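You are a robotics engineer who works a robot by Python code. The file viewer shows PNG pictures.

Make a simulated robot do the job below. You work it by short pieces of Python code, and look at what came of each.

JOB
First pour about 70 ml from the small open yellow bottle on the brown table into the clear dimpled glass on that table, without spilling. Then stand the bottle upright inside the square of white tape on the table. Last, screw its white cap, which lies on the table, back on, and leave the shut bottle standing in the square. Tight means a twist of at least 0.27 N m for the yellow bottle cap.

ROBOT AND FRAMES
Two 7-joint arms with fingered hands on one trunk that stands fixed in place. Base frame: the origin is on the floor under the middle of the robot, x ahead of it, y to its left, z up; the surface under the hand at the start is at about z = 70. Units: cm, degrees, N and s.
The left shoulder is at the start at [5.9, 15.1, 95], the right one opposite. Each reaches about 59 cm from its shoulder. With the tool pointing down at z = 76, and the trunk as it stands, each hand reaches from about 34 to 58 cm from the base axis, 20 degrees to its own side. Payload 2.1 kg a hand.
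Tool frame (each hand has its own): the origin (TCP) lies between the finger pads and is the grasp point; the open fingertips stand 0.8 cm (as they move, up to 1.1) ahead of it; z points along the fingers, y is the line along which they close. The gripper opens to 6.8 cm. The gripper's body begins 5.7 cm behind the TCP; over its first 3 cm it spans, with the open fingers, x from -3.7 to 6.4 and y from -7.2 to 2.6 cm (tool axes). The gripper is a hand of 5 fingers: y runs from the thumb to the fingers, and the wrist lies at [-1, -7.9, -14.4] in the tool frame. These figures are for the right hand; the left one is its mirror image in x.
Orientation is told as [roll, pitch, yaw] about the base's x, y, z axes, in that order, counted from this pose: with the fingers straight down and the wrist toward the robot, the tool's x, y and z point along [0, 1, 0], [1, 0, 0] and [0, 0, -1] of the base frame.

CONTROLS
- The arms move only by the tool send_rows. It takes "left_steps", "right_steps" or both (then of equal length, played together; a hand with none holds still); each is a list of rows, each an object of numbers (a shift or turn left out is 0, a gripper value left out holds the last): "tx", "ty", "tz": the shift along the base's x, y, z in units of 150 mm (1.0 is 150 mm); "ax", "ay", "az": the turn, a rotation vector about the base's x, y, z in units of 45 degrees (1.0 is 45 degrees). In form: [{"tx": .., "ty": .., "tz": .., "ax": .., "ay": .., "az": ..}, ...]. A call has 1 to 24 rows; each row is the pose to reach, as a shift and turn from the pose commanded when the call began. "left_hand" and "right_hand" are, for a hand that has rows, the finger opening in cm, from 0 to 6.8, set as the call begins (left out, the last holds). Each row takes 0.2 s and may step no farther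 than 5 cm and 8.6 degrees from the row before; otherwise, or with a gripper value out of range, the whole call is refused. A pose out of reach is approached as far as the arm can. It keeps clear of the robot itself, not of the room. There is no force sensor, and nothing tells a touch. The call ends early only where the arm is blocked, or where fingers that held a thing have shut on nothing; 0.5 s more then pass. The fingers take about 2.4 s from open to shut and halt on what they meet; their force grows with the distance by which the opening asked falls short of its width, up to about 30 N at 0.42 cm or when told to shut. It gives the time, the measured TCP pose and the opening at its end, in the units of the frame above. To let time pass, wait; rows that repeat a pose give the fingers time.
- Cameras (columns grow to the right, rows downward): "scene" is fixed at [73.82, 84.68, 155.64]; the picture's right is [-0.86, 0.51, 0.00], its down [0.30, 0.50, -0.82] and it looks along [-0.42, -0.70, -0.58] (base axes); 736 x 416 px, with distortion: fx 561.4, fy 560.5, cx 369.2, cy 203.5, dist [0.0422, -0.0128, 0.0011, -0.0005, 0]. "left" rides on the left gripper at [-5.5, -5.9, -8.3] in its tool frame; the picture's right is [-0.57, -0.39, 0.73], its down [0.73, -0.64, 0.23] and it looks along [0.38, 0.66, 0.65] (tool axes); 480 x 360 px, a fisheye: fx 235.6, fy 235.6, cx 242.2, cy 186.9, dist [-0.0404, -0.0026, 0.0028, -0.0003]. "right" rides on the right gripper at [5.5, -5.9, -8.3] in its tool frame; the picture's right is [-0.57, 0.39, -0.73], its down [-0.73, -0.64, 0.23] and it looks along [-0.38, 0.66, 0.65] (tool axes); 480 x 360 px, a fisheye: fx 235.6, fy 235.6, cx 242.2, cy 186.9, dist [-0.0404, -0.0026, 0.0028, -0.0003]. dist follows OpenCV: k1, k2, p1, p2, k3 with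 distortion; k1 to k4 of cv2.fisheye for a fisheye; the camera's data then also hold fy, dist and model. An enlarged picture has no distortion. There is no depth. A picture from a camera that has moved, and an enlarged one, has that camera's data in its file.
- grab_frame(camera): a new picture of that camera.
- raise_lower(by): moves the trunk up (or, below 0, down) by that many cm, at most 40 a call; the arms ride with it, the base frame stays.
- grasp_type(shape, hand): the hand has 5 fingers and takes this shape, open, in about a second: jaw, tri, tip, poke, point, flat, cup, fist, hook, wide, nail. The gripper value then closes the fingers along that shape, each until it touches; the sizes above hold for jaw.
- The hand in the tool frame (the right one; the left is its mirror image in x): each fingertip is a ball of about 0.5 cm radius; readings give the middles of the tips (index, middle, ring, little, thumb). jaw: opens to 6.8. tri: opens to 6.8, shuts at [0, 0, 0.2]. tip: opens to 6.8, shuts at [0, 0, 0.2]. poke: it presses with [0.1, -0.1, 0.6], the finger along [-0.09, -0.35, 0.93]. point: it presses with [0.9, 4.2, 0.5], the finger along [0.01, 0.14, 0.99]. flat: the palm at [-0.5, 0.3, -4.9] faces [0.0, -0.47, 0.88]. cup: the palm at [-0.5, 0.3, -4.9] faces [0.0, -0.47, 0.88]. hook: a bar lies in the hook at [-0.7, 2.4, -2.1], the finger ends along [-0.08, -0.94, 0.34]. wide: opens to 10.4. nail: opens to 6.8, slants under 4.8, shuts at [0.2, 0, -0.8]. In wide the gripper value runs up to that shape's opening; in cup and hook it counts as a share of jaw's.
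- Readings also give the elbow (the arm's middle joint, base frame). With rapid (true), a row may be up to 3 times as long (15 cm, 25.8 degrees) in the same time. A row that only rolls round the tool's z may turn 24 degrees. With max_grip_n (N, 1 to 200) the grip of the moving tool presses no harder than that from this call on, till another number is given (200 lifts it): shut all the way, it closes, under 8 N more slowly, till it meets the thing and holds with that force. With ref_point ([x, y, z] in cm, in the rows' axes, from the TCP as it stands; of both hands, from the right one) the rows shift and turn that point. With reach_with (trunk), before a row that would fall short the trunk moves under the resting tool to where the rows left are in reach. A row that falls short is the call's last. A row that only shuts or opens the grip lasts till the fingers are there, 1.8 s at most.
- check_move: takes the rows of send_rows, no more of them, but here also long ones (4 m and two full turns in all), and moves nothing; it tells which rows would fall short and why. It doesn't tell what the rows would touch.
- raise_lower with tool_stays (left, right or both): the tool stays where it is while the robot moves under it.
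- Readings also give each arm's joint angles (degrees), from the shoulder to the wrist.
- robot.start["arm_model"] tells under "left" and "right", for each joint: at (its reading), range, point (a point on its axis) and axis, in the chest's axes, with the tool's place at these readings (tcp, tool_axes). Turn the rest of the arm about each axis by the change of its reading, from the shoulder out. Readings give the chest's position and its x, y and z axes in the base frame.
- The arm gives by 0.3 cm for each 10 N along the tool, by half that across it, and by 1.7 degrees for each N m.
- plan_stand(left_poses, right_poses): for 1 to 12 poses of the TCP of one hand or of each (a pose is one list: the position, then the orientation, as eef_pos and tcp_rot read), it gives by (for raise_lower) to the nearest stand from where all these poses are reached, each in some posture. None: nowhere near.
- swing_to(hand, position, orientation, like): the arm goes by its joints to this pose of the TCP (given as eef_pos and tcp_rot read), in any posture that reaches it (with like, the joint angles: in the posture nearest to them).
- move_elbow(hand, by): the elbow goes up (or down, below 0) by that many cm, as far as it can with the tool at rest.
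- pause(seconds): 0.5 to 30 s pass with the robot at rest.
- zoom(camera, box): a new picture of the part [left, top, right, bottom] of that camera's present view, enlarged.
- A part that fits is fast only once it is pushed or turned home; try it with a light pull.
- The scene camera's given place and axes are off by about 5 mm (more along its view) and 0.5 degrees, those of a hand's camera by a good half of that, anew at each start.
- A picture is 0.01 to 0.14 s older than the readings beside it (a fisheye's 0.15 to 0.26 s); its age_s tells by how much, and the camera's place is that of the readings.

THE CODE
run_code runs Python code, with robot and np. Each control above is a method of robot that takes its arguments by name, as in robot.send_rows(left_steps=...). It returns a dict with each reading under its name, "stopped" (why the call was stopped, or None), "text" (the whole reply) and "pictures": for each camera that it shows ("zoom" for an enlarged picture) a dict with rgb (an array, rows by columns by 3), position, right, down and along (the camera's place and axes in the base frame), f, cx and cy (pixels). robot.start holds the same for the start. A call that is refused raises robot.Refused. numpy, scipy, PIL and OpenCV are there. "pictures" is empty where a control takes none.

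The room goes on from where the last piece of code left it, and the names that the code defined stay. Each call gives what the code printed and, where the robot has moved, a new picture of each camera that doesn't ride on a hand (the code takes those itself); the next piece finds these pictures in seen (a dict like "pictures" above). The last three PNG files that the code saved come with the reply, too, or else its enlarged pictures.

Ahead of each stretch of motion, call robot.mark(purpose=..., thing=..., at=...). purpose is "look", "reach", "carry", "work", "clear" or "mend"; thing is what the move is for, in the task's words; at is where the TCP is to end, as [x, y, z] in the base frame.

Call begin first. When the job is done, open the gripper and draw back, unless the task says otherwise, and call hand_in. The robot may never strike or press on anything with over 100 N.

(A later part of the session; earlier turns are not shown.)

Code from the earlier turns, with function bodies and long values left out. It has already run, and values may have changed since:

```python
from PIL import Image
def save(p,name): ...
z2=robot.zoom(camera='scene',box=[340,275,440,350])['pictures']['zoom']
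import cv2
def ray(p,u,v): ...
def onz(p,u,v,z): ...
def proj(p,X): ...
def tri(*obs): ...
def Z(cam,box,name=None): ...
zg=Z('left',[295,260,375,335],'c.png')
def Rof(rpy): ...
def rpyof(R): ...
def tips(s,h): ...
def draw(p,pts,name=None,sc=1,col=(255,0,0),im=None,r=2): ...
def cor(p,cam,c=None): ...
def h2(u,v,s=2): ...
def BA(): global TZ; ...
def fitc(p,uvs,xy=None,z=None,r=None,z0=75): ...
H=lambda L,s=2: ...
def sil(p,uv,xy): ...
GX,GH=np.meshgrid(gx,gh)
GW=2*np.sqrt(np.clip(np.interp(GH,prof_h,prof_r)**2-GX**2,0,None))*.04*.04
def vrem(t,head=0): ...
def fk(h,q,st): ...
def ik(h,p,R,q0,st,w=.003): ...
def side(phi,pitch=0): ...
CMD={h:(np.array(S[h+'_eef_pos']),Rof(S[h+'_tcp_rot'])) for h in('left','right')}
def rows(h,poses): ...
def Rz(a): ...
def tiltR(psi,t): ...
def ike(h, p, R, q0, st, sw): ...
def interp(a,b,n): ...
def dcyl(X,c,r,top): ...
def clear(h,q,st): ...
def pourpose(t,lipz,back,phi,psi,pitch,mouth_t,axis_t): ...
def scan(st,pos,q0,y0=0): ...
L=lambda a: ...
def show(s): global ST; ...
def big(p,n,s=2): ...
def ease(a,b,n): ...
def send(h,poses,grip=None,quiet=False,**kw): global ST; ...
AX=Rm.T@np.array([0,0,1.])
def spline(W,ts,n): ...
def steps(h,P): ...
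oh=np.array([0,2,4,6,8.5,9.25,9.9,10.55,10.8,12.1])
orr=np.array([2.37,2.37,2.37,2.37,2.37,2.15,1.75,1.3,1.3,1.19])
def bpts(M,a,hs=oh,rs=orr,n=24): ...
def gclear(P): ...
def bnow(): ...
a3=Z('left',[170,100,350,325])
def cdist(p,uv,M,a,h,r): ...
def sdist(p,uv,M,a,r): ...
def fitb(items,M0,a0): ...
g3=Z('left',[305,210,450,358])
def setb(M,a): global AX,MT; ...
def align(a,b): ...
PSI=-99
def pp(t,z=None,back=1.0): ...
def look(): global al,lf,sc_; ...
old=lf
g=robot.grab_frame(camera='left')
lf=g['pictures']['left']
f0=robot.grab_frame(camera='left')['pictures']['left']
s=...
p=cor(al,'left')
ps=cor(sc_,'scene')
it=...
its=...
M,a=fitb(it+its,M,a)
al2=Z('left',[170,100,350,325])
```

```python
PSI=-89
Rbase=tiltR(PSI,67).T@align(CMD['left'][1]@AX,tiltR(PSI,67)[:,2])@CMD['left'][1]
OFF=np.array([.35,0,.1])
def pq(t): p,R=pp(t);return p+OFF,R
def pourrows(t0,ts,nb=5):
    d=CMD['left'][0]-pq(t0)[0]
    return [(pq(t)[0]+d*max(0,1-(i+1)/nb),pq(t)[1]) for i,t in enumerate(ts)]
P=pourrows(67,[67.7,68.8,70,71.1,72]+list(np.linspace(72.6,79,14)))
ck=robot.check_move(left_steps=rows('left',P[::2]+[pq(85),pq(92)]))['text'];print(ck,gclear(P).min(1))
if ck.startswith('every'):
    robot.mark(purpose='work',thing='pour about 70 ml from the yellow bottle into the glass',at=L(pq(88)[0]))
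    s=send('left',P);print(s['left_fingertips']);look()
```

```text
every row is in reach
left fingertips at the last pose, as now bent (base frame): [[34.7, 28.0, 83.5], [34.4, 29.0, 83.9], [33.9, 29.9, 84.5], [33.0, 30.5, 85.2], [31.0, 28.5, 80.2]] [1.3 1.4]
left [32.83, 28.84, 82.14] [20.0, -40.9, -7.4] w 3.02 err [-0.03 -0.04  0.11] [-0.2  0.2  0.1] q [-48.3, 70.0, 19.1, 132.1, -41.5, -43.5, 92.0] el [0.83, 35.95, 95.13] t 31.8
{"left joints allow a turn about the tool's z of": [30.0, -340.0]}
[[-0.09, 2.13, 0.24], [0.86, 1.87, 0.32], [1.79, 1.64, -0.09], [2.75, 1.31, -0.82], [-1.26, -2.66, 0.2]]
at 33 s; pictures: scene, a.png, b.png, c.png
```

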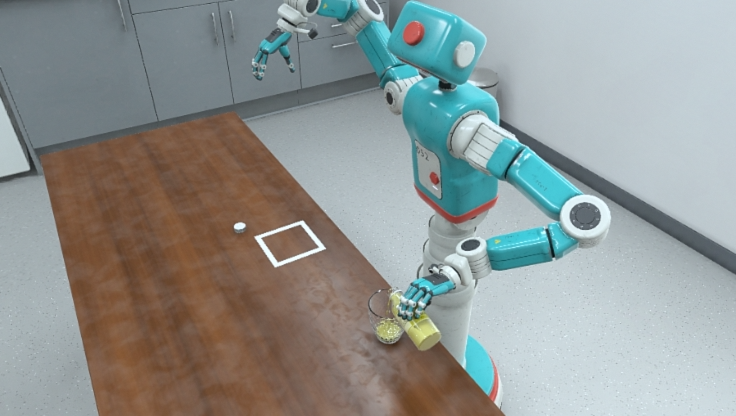

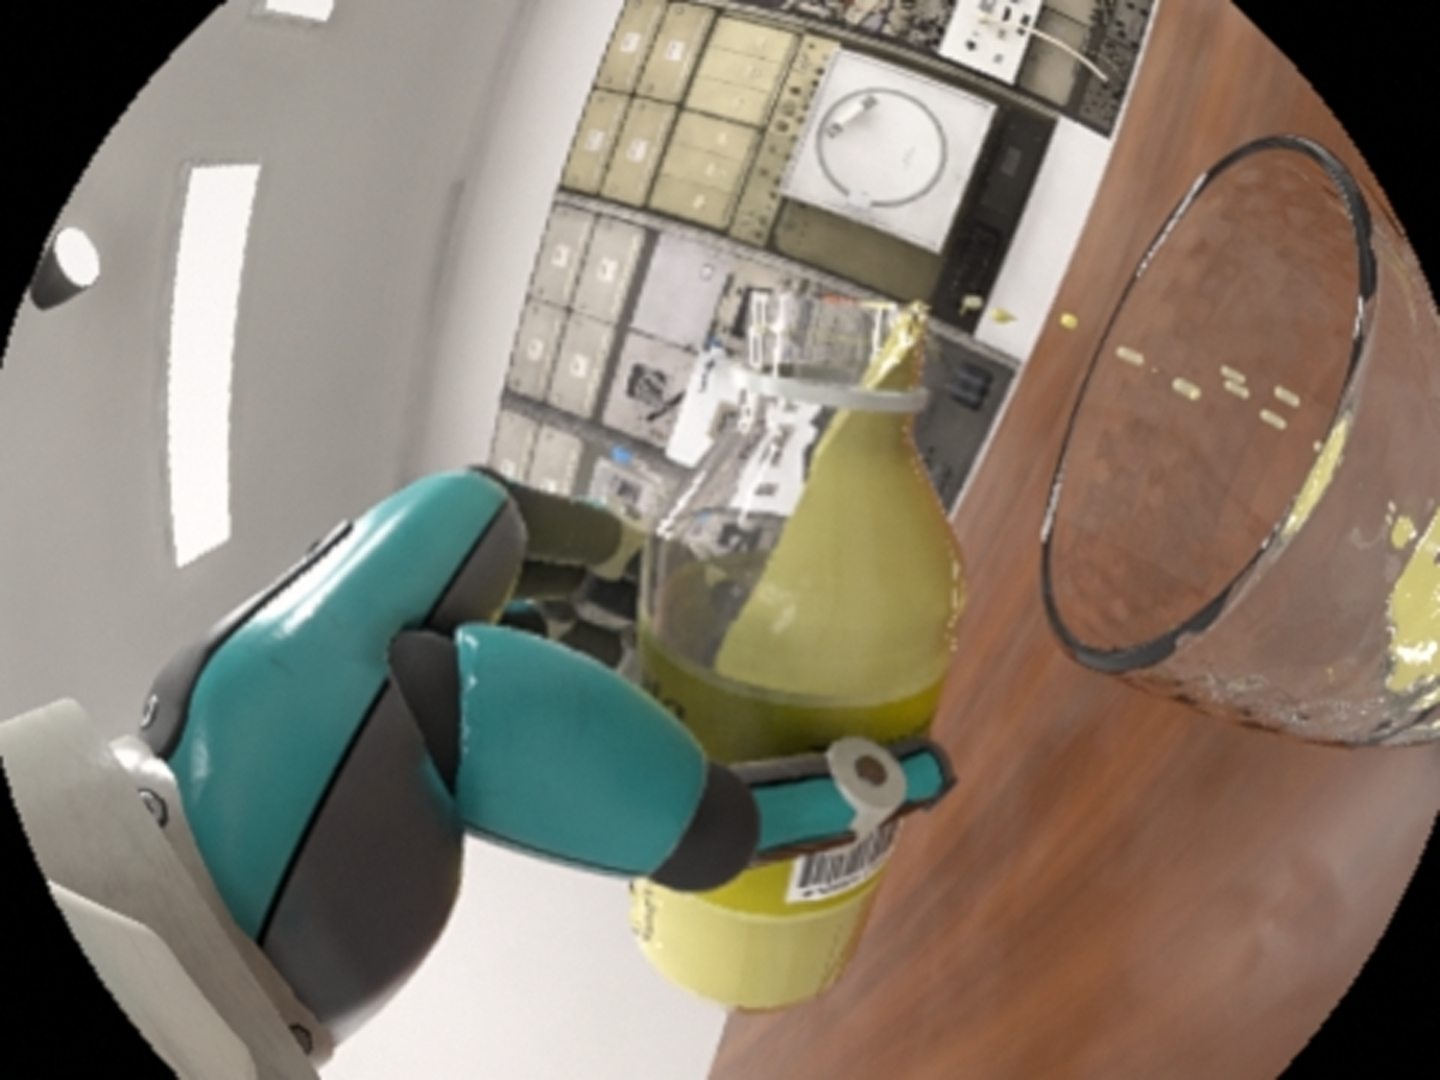

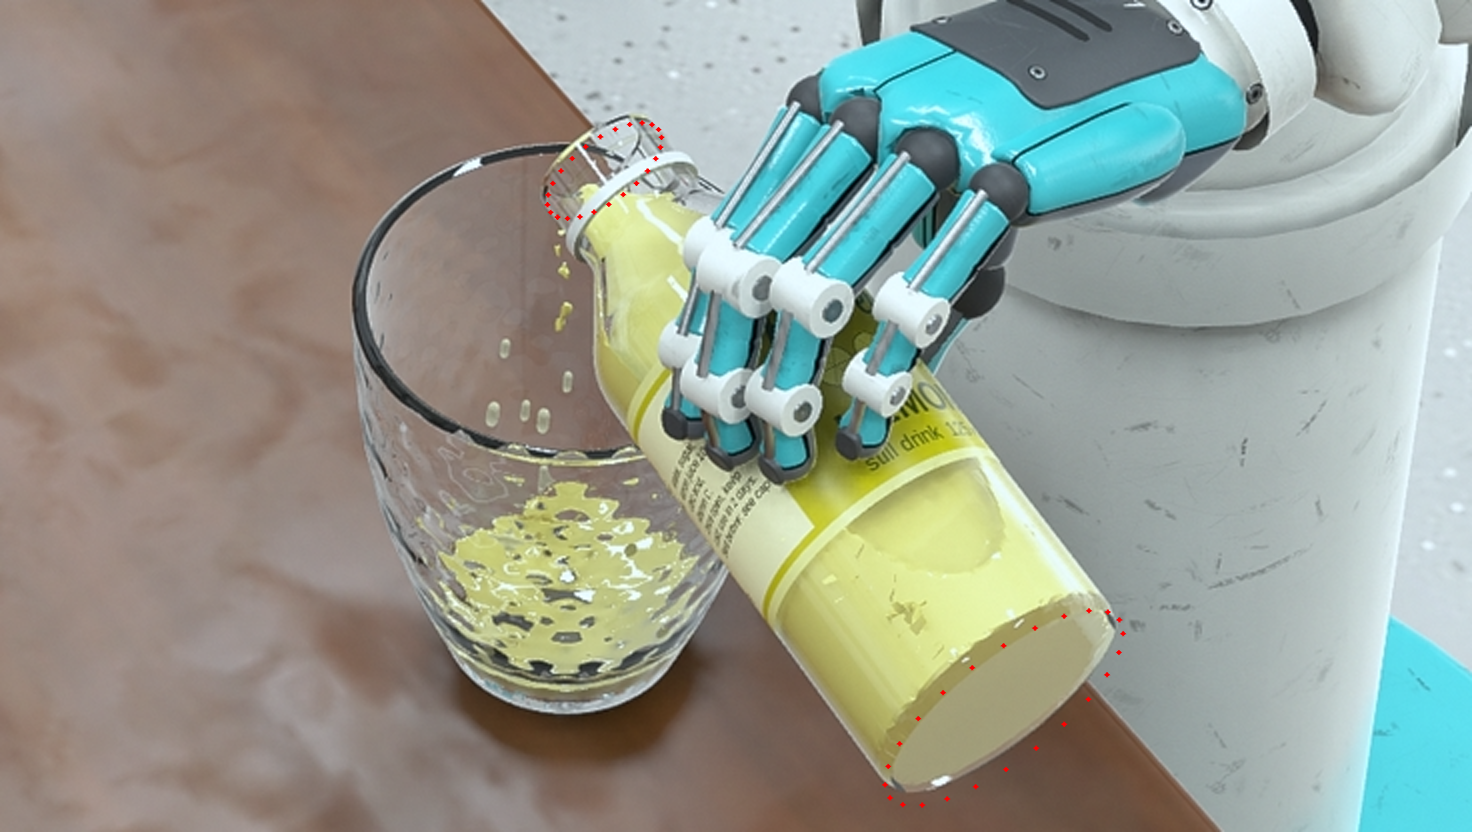

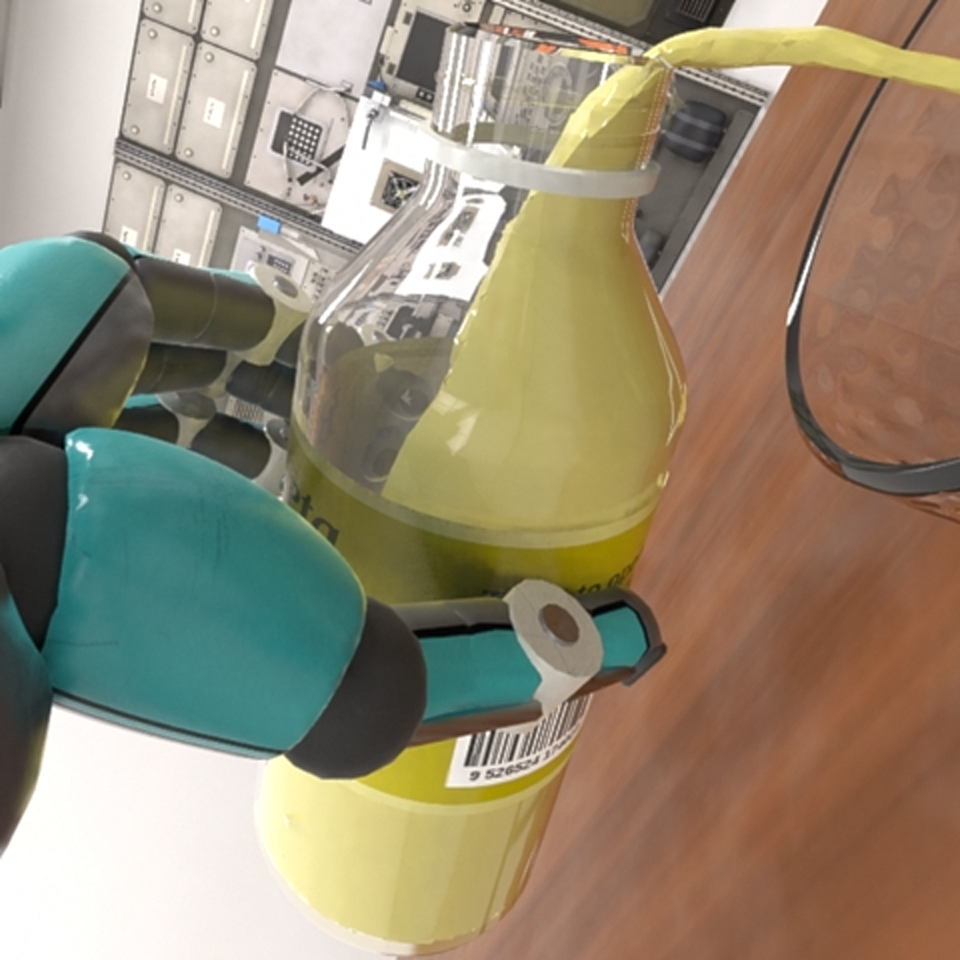

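```python
P=pourrows(79,list(np.linspace(79.5,85,12)))
s=send('left',P);print(s['left_fingertips'])
s=robot.pause(seconds=1.5);ST=s;print(s['left_fingertips']);look()
```

```text
left [32.89, 28.76, 82.07] [27.7, -39.7, -12.5] w 3.07 err [ 0.03 -0.06 -0.16] [-0.2  0.3 -0. ] q [-46.4, 72.5, 15.4, 132.7, -42.6, -48.0, 87.9] el [1.71, 36.28, 95.77] t 39.6
{"left joints allow a turn about the tool's z of": [30.0, -350.0]}
[[-0.26, 2.11, 0.34], [0.86, 1.87, 0.32], [1.78, 1.7, -0.04], [2.75, 1.31, -0.82], [-1.09, -2.65, 0.29]]
[[-0.26, 2.11, 0.34], [0.86, 1.87, 0.32], [1.78, 1.7, -0.04], [2.75, 1.31, -0.82], [-1.09, -2.65, 0.29]]
at 43 s; pictures: scene, a.png, b.png, c.png
```

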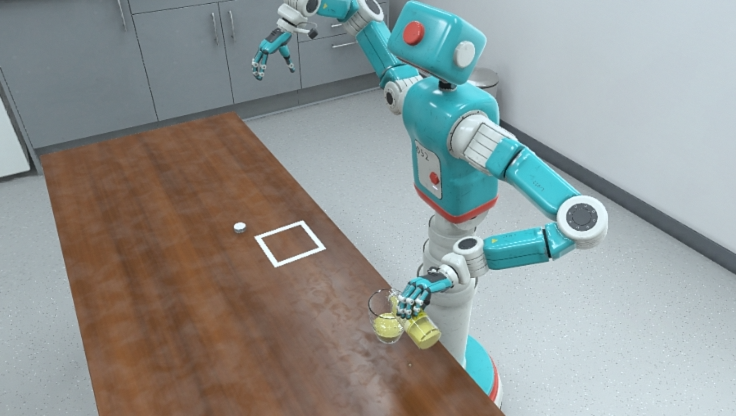

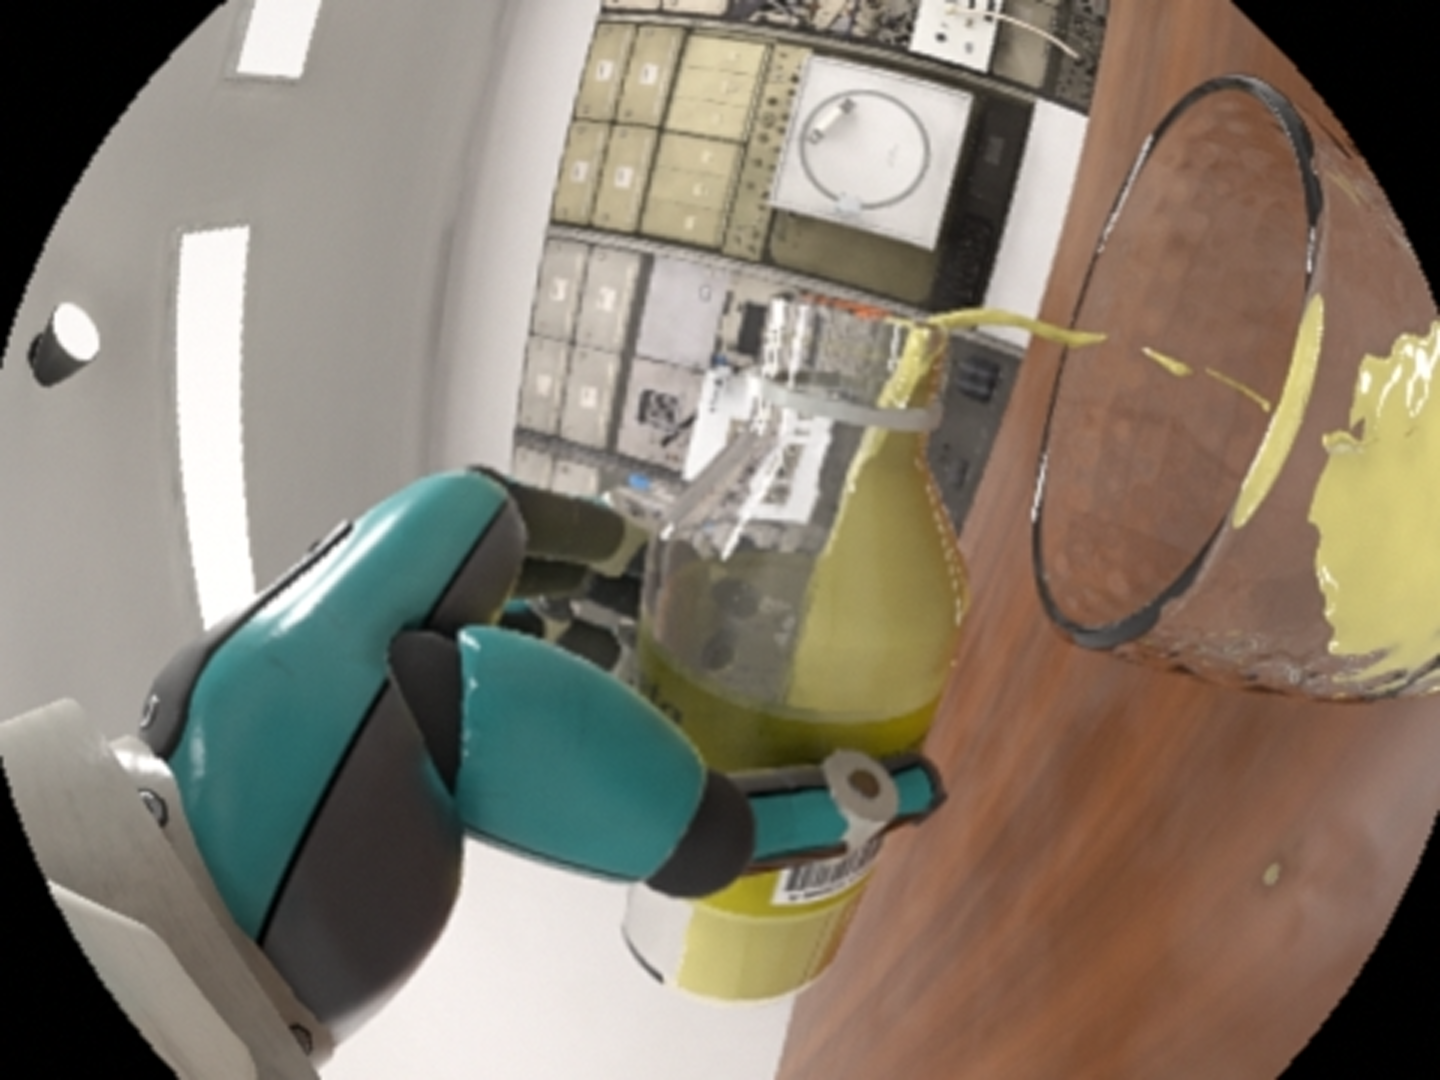

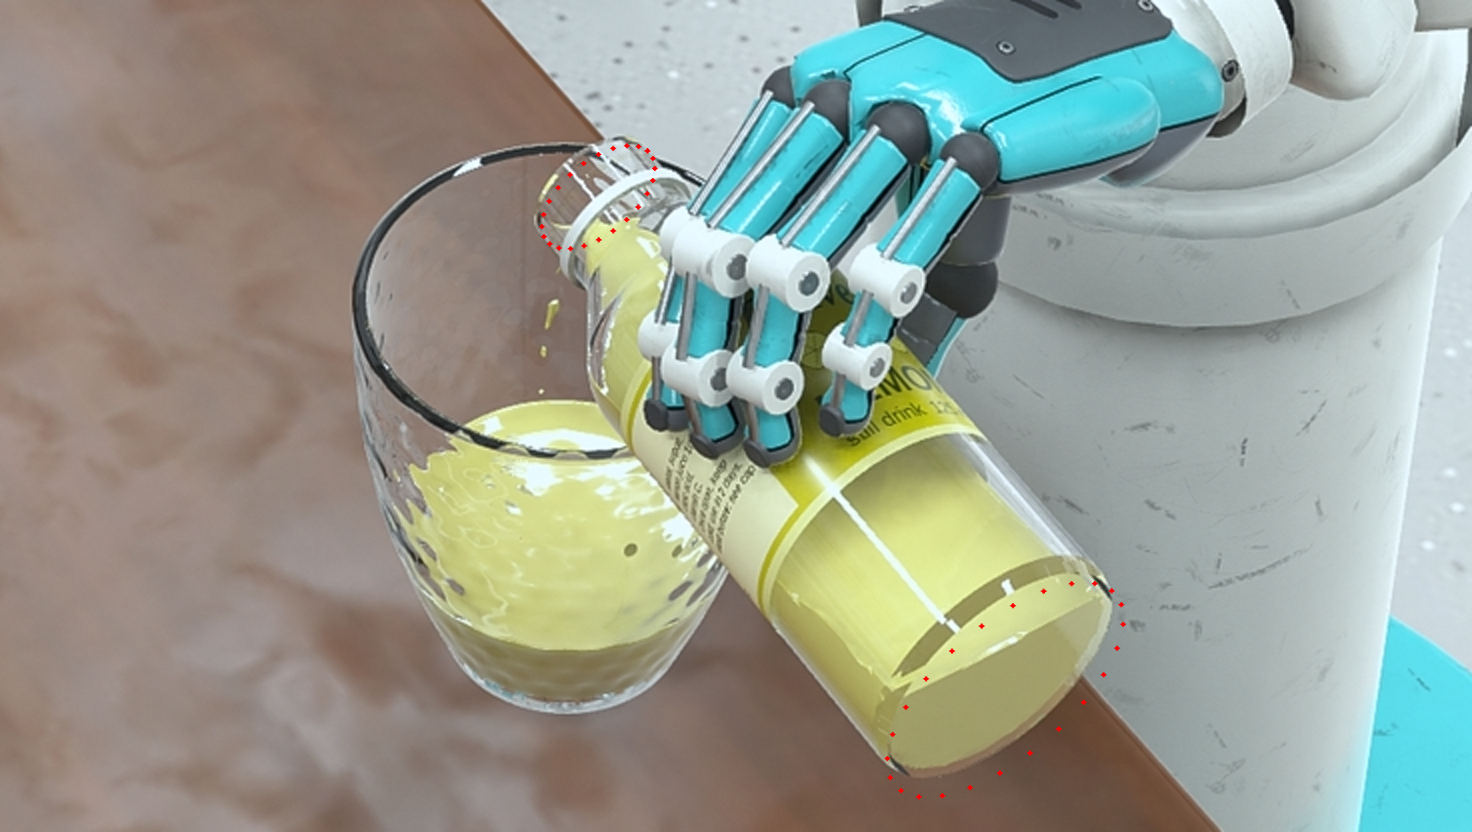

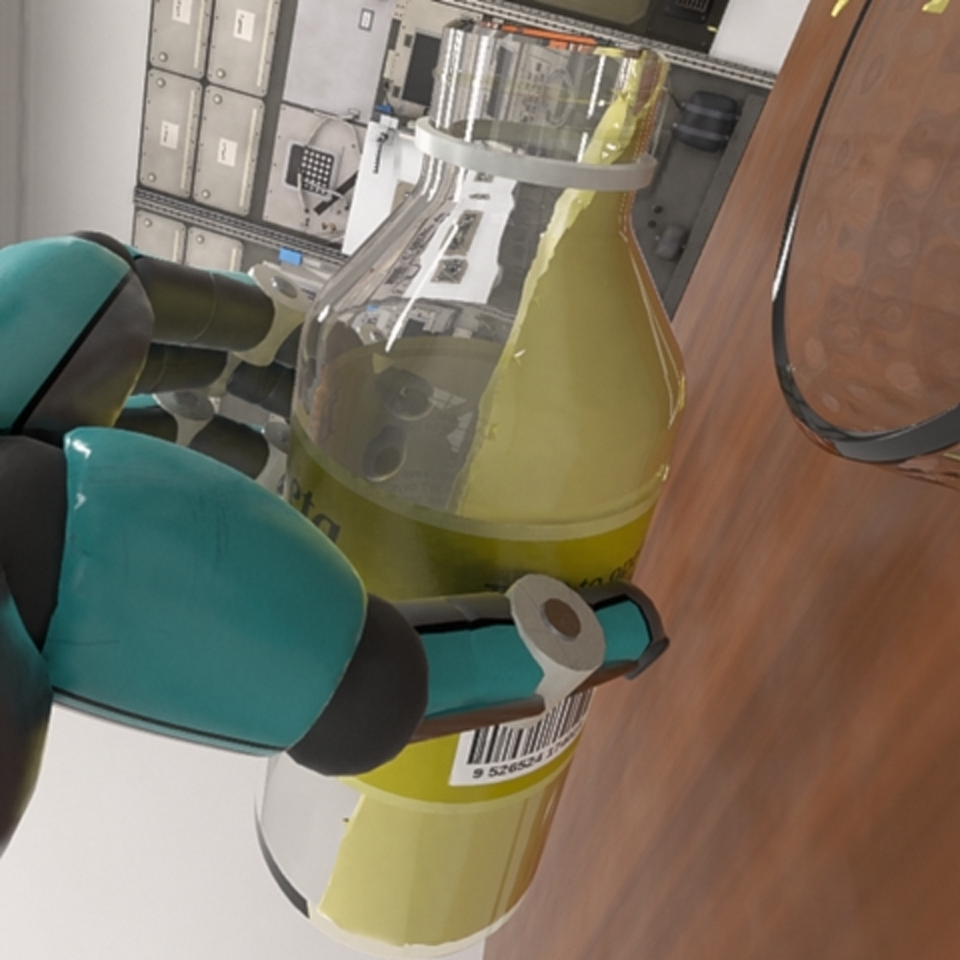

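```python
p=cor(al,'left');ps=cor(sc_,'scene')
it=[(p,H([(444,28),(460,19),(565,30),(668,59),(637,60),(547,44)]),12.1,1.19),(p,H([(417,145),(470,171),(540,186),(600,192),(640,189),(653,180)]),10.83,1.32),(p,H([(262,850),(297,910),(360,947),(430,955),(490,935)]),.1,2.36),(p,H([(548,830),(637,575),(291,420),(257,785)]),None,2.37)]
M,a=fitb(it,*bnow())
def hitcyl(p,uv,M,a,r=2.37):
    o,d=ray(p,*uv);w=o-M;w2=w-a*(w@a);d2=d-a*(d@a);A=d2@d2;B=w2@d2;C=w2@w2-r*r
    X=o+d*(-B-np.sqrt(B*B-A*C))/A;return X,(X-M)@a+12.1
def vol(M,a,z):
    return GW[M[2]+(GH-12.1)*a[2]-GX*np.sqrt(1-a[2]**2)<z].sum()
for uv in H([(478,430),(462,500),(358,800),(340,855),(321,905)]):
    X,h=hitcyl(p,uv,M,a);print(X.round(2),round(h,1),vol(M,a,X[2]).round(1))
print('model',vrem(np.degrees(np.arccos(a[2]))))
gs=fitc(ps,H([(352,300),(565,142),(560,459),(420,187),(420,412)]),z=78.6);print(gs)
print(fitc(ps,H([(555,650),(545,400),(480,638),(640,637),(490,412)]),xy=gs[0],z0=73))
pg=cor(z2,'scene')
# glass outer profile from silhouette rays
sp=[(247,165),(250,215),(258,255),(275,302),(296,342),(481,165),(474,225),(463,270),(445,310),(422,347),(325,372),(360,380),(395,372)]
for z in (70.15,70.5,71,71.5,72,72.5,73,73.5,74,75,76): print(z,round(min(np.linalg.norm(onz(pg,*uv,z)[:2]-gs[0]) for uv in sp),2),end='; ')
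look();sg=Z('scene',[362,300,420,348]);big(sg,'b.png')
```

```text
M [32.61 22.63 82.35] a [ 0.015 -0.995  0.098] tilt 84.4 psi -89.1 rms 0.024
[30.19 26.   81.89] 8.7 78.1
[30.18 26.82 81.82] 7.8 75.1
[30.14 31.67 81.86] 3.0 76.8
[30.14 32.86 81.86] 1.8 76.6
[30.16 34.11 81.89] 0.6 77.9
model 55.85784794663017
(array([32.36, 21.28]), 78.6, np.float64(3.984), np.float64(0.039))
(array([32.36, 21.28]), np.float64(72.67), np.float64(3.145), np.float64(0.128))
70.15 2.35; 70.5 2.47; 71 2.69; 71.5 2.96; 72 3.05; 72.5 3.17; 73 3.35; 73.5 3.54; 74 3.58; 75 3.78; 76 3.85;
at 44 s; pictures: a.png, c.png, b.png
```

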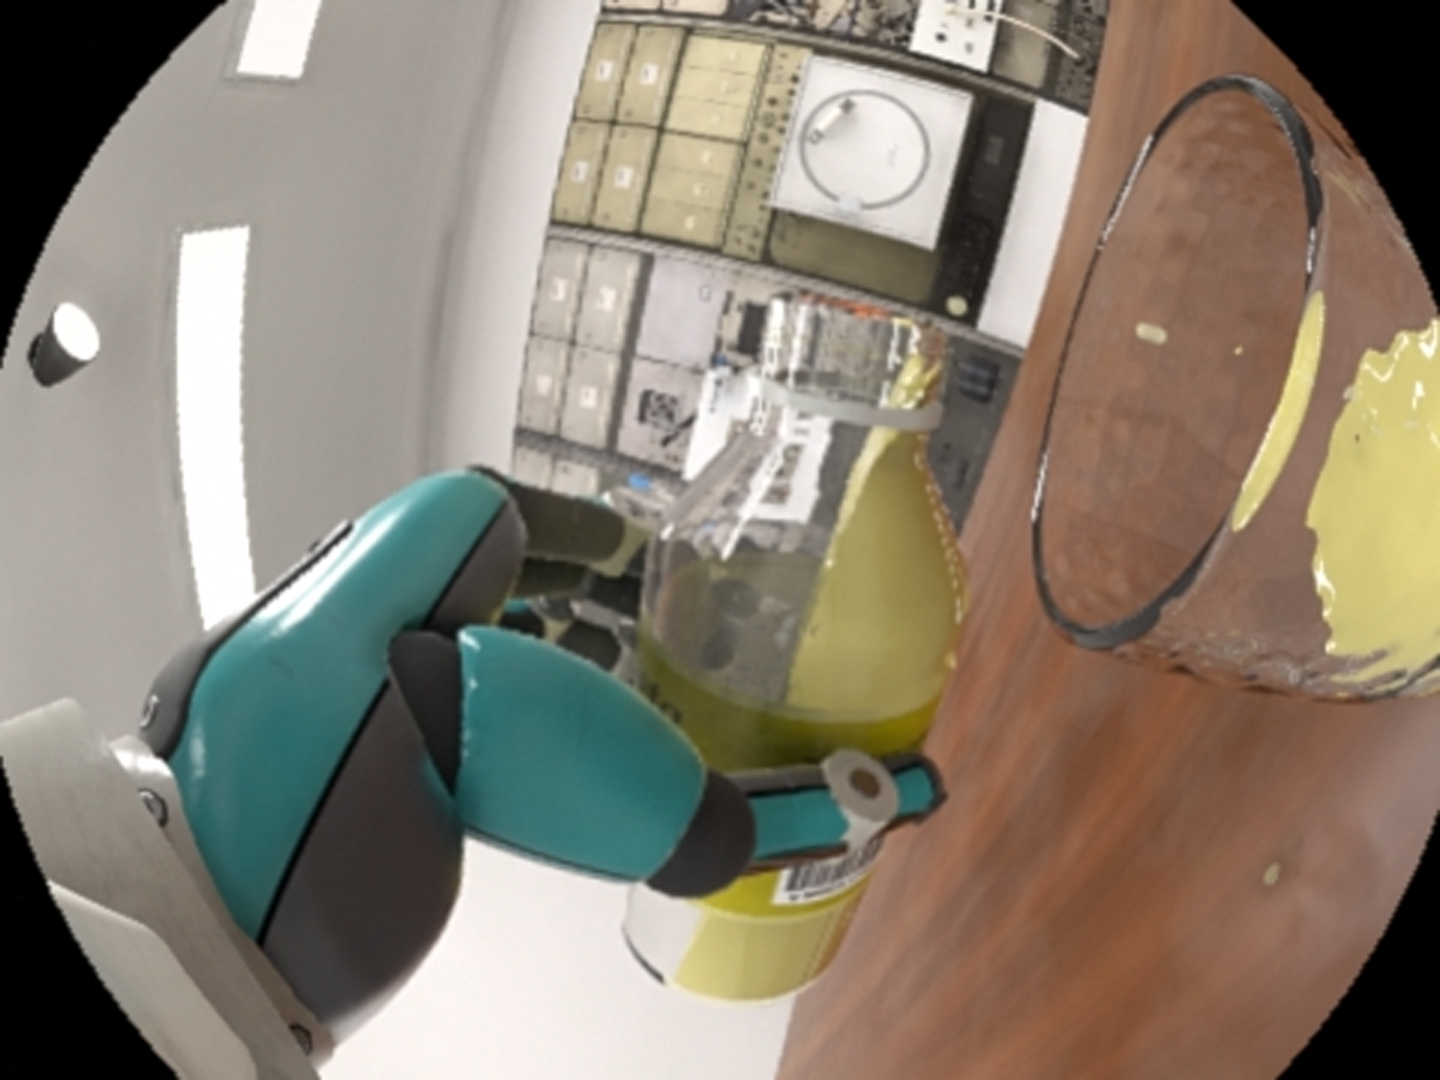

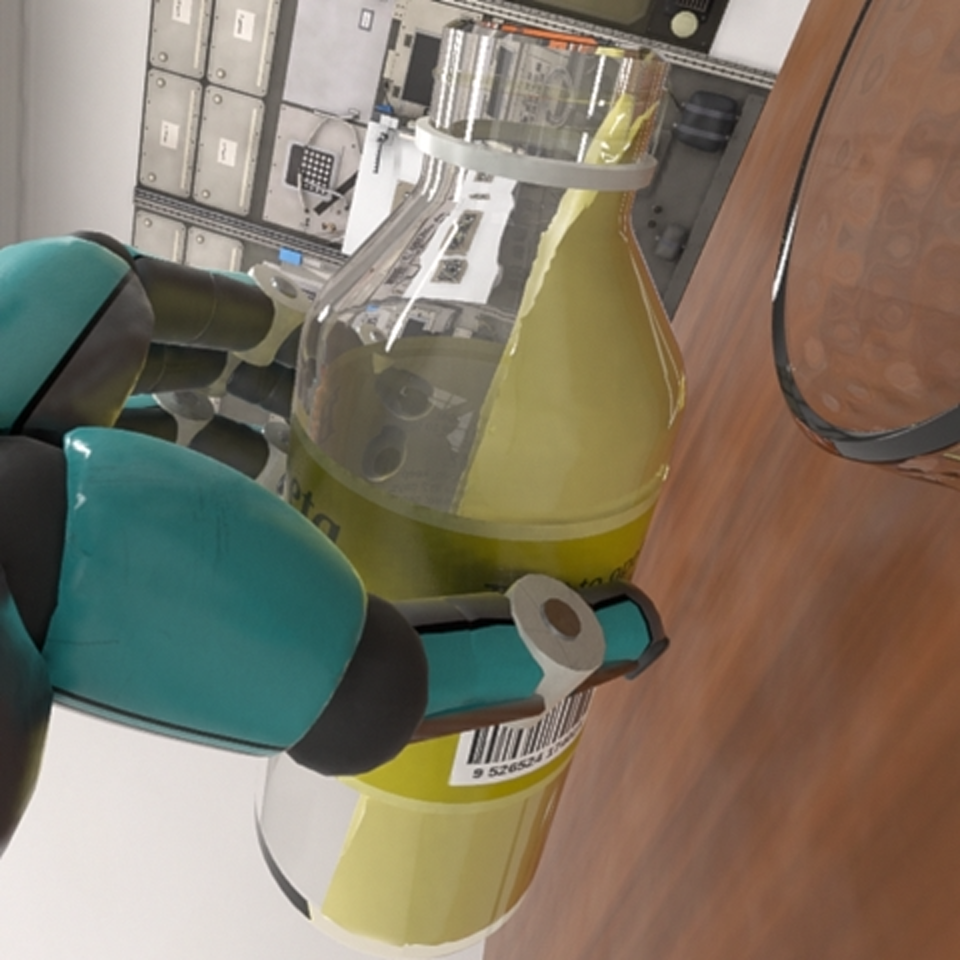

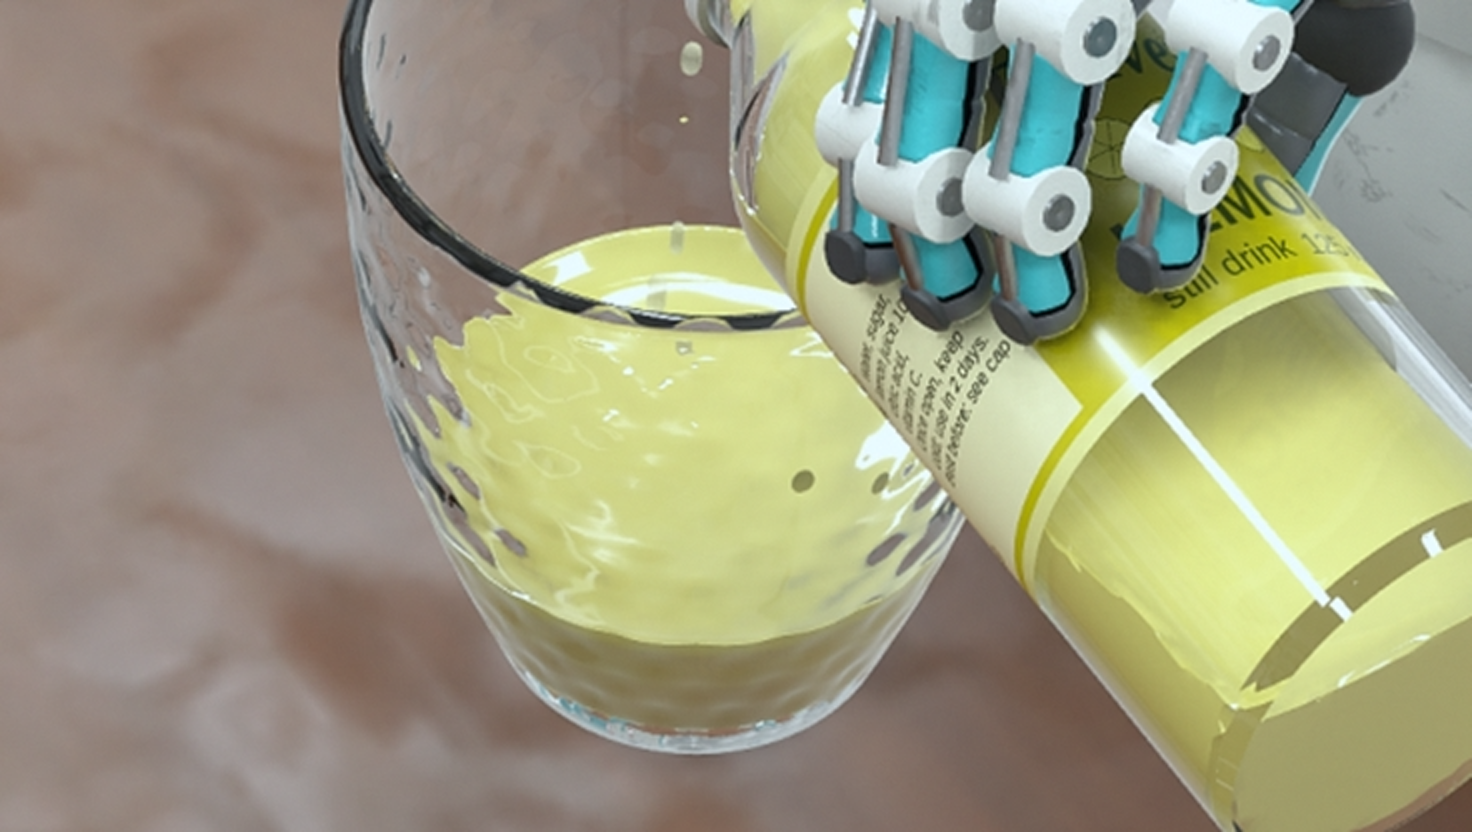

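```python
def hitb(p,uv,M,a):
    o,d=ray(p,*uv);t=np.arange(3,140,.005);X=o+t[:,None]*d;h=(X-M)@a+12.1;rr=np.linalg.norm(np.cross(X-M,a),axis=1)
    i=np.argmax((rr<np.interp(h,oh,orr))&(h>0)&(h<12.1));return X[i],h[i]
M84,a84=M,a
for nm,p,Mx,ax,uvs in[('67',cor(al2,'left'),np.array([33.65,22.3,83.69]),np.array([.027,-.921,.388]),[(400,470),(440,410),(475,362),(510,310),(560,258)]),('43',cor(a3,'left'),np.array([31.75,23.67,87.02]),np.array([-.131,-.668,.732]),[(365,558),(450,550),(550,508),(610,467)])]:
    ax=ax/np.linalg.norm(ax)
    print(nm,[(hitb(p,uv,Mx,ax)[0][2].round(2),vol(Mx,ax,hitb(p,uv,Mx,ax)[0][2]).round(1)) for uv in H(uvs)])
ps=cor(sg,'scene')
print('front',fitc(ps,H([(445,545),(520,605),(600,635),(710,646),(820,628),(885,598)]),xy=gs[0],z0=72.5))
print('back',fitc(ps,H([(530,264),(590,237),(680,224),(740,230)]),xy=gs[0],r=3.0,z0=72.5))
print('base',fitc(ps,H([(540,700),(600,738),(700,755),(790,737),(850,695)]),xy=gs[0],z0=70))
im=cv2.resize(zg['rgb'][70:330,60:330],None,fx=4,fy=4,interpolation=cv2.INTER_CUBIC);Image.fromarray(im).save('a.png')
im=cv2.resize(z2['rgb'][230:400,240:490],None,fx=5,fy=5,interpolation=cv2.INTER_CUBIC);Image.fromarray(im).save('b.png')
im=cv2.resize(g3['rgb'][10:230,50:290],None,fx=4,fy=4,interpolation=cv2.INTER_CUBIC);Image.fromarray(im).save('c.png')
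```

```text
67 [(np.float64(82.62), np.float64(116.7)), (np.float64(82.66), np.float64(117.6)), (np.float64(82.65), np.float64(117.4)), (np.float64(82.65), np.float64(117.3)), (np.float64(82.51), np.float64(114.1))]
43 [(np.float64(84.06), np.float64(110.1)), (np.float64(84.12), np.float64(111.3)), (np.float64(84.24), np.float64(113.3)), (np.float64(84.29), np.float64(114.2))]
front (array([32.36, 21.28]), np.float64(73.14), np.float64(3.486), np.float64(0.063))
back (array([32.36, 21.28]), np.float64(72.92), 3.0, np.float64(0.044))
base (array([32.36, 21.28]), np.float64(69.89), np.float64(2.222), np.float64(0.043))
at 44 s; pictures: a.png, b.png, c.png
```

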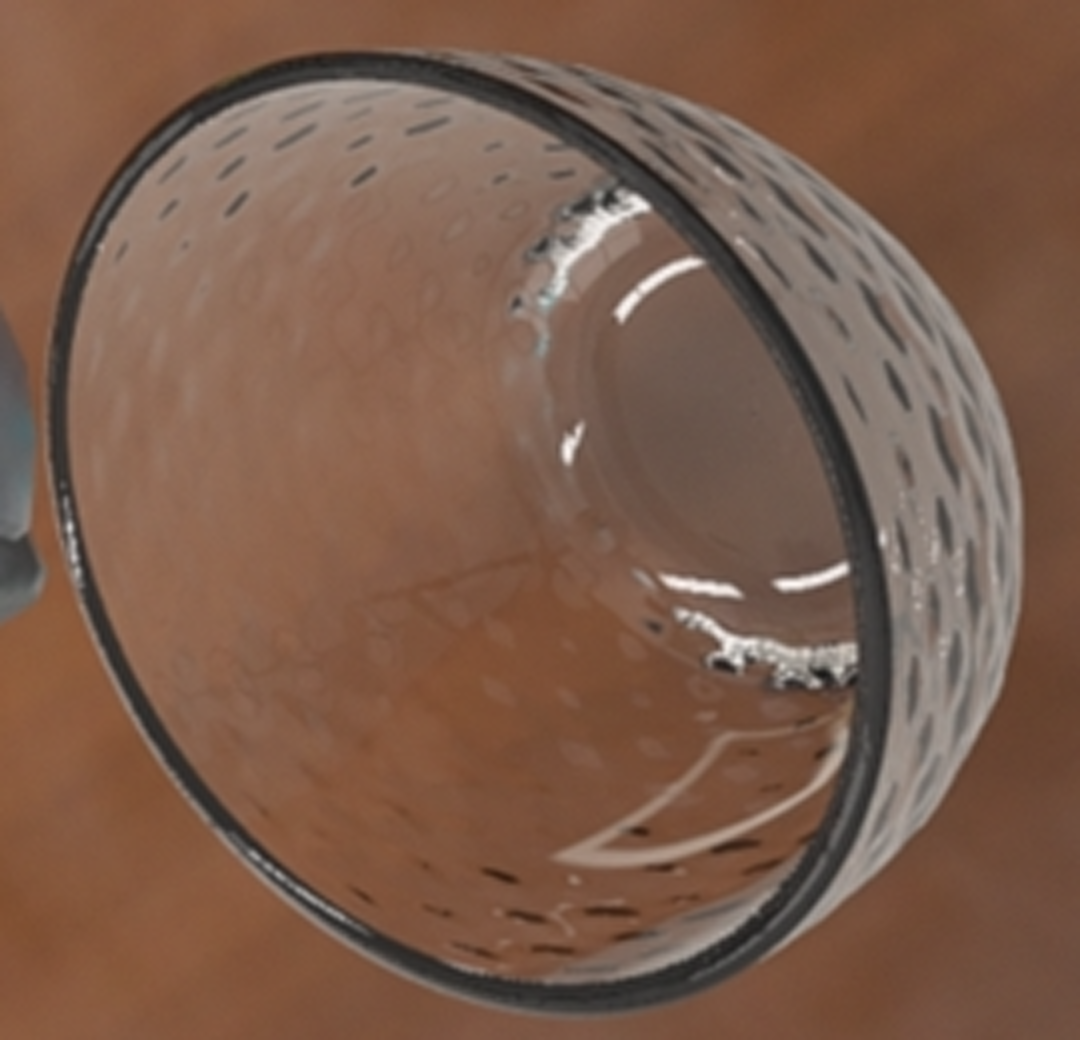

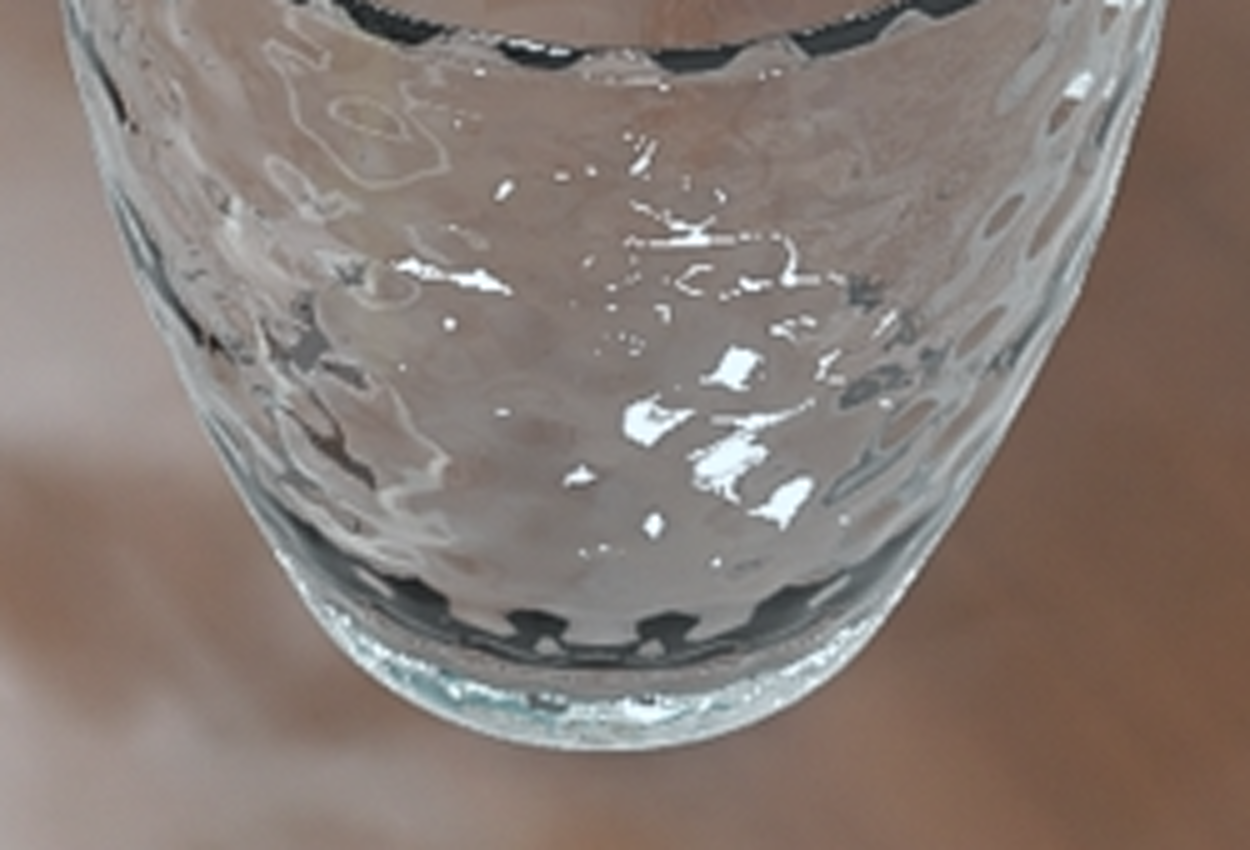

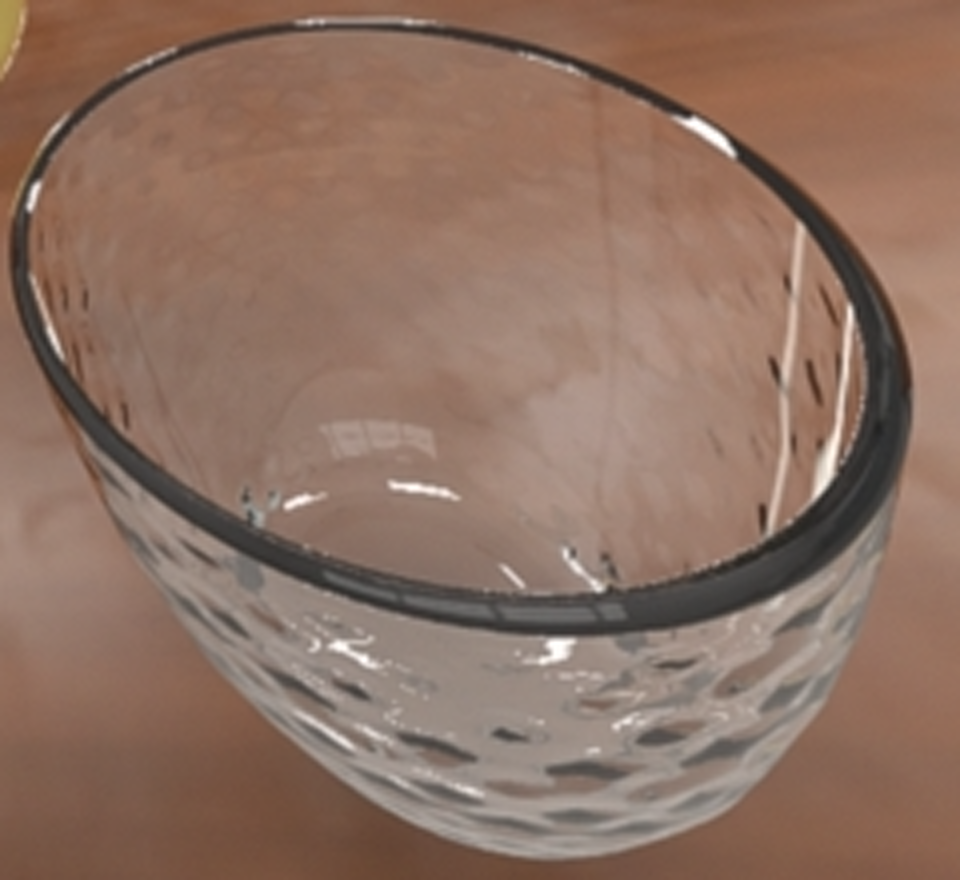

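```python
P=pourrows(85,list(np.linspace(85.5,89,8)))
s=send('left',P);print(s['left_fingertips'])
s=robot.pause(seconds=2.5);ST=s;print(s['left_fingertips']);look();sg2=Z('scene',[362,300,420,348]);big(sg2,'b.png')
```

```text
left [32.85, 28.73, 82.41] [33.3, -38.7, -15.8] w 3.07 err [-0.01 -0.01 -0.  ] [0.2 0.1 0.2] q [-47.2, 75.0, 14.8, 133.7, -43.4, -51.9, 85.5] el [2.25, 36.53, 96.14] t 46.1
{"left joints allow a turn about the tool's z of": [30.0, -350.0]}
[[-0.26, 2.11, 0.34], [0.86, 1.87, 0.32], [1.78, 1.7, -0.04], [2.75, 1.31, -0.82], [-1.09, -2.65, 0.29]]
[[-0.26, 2.11, 0.34], [0.86, 1.87, 0.32], [1.78, 1.7, -0.04], [2.75, 1.31, -0.82], [-1.26, -2.67, 0.12]]
at 51 s; pictures: scene, a.png, c.png, b.png
```

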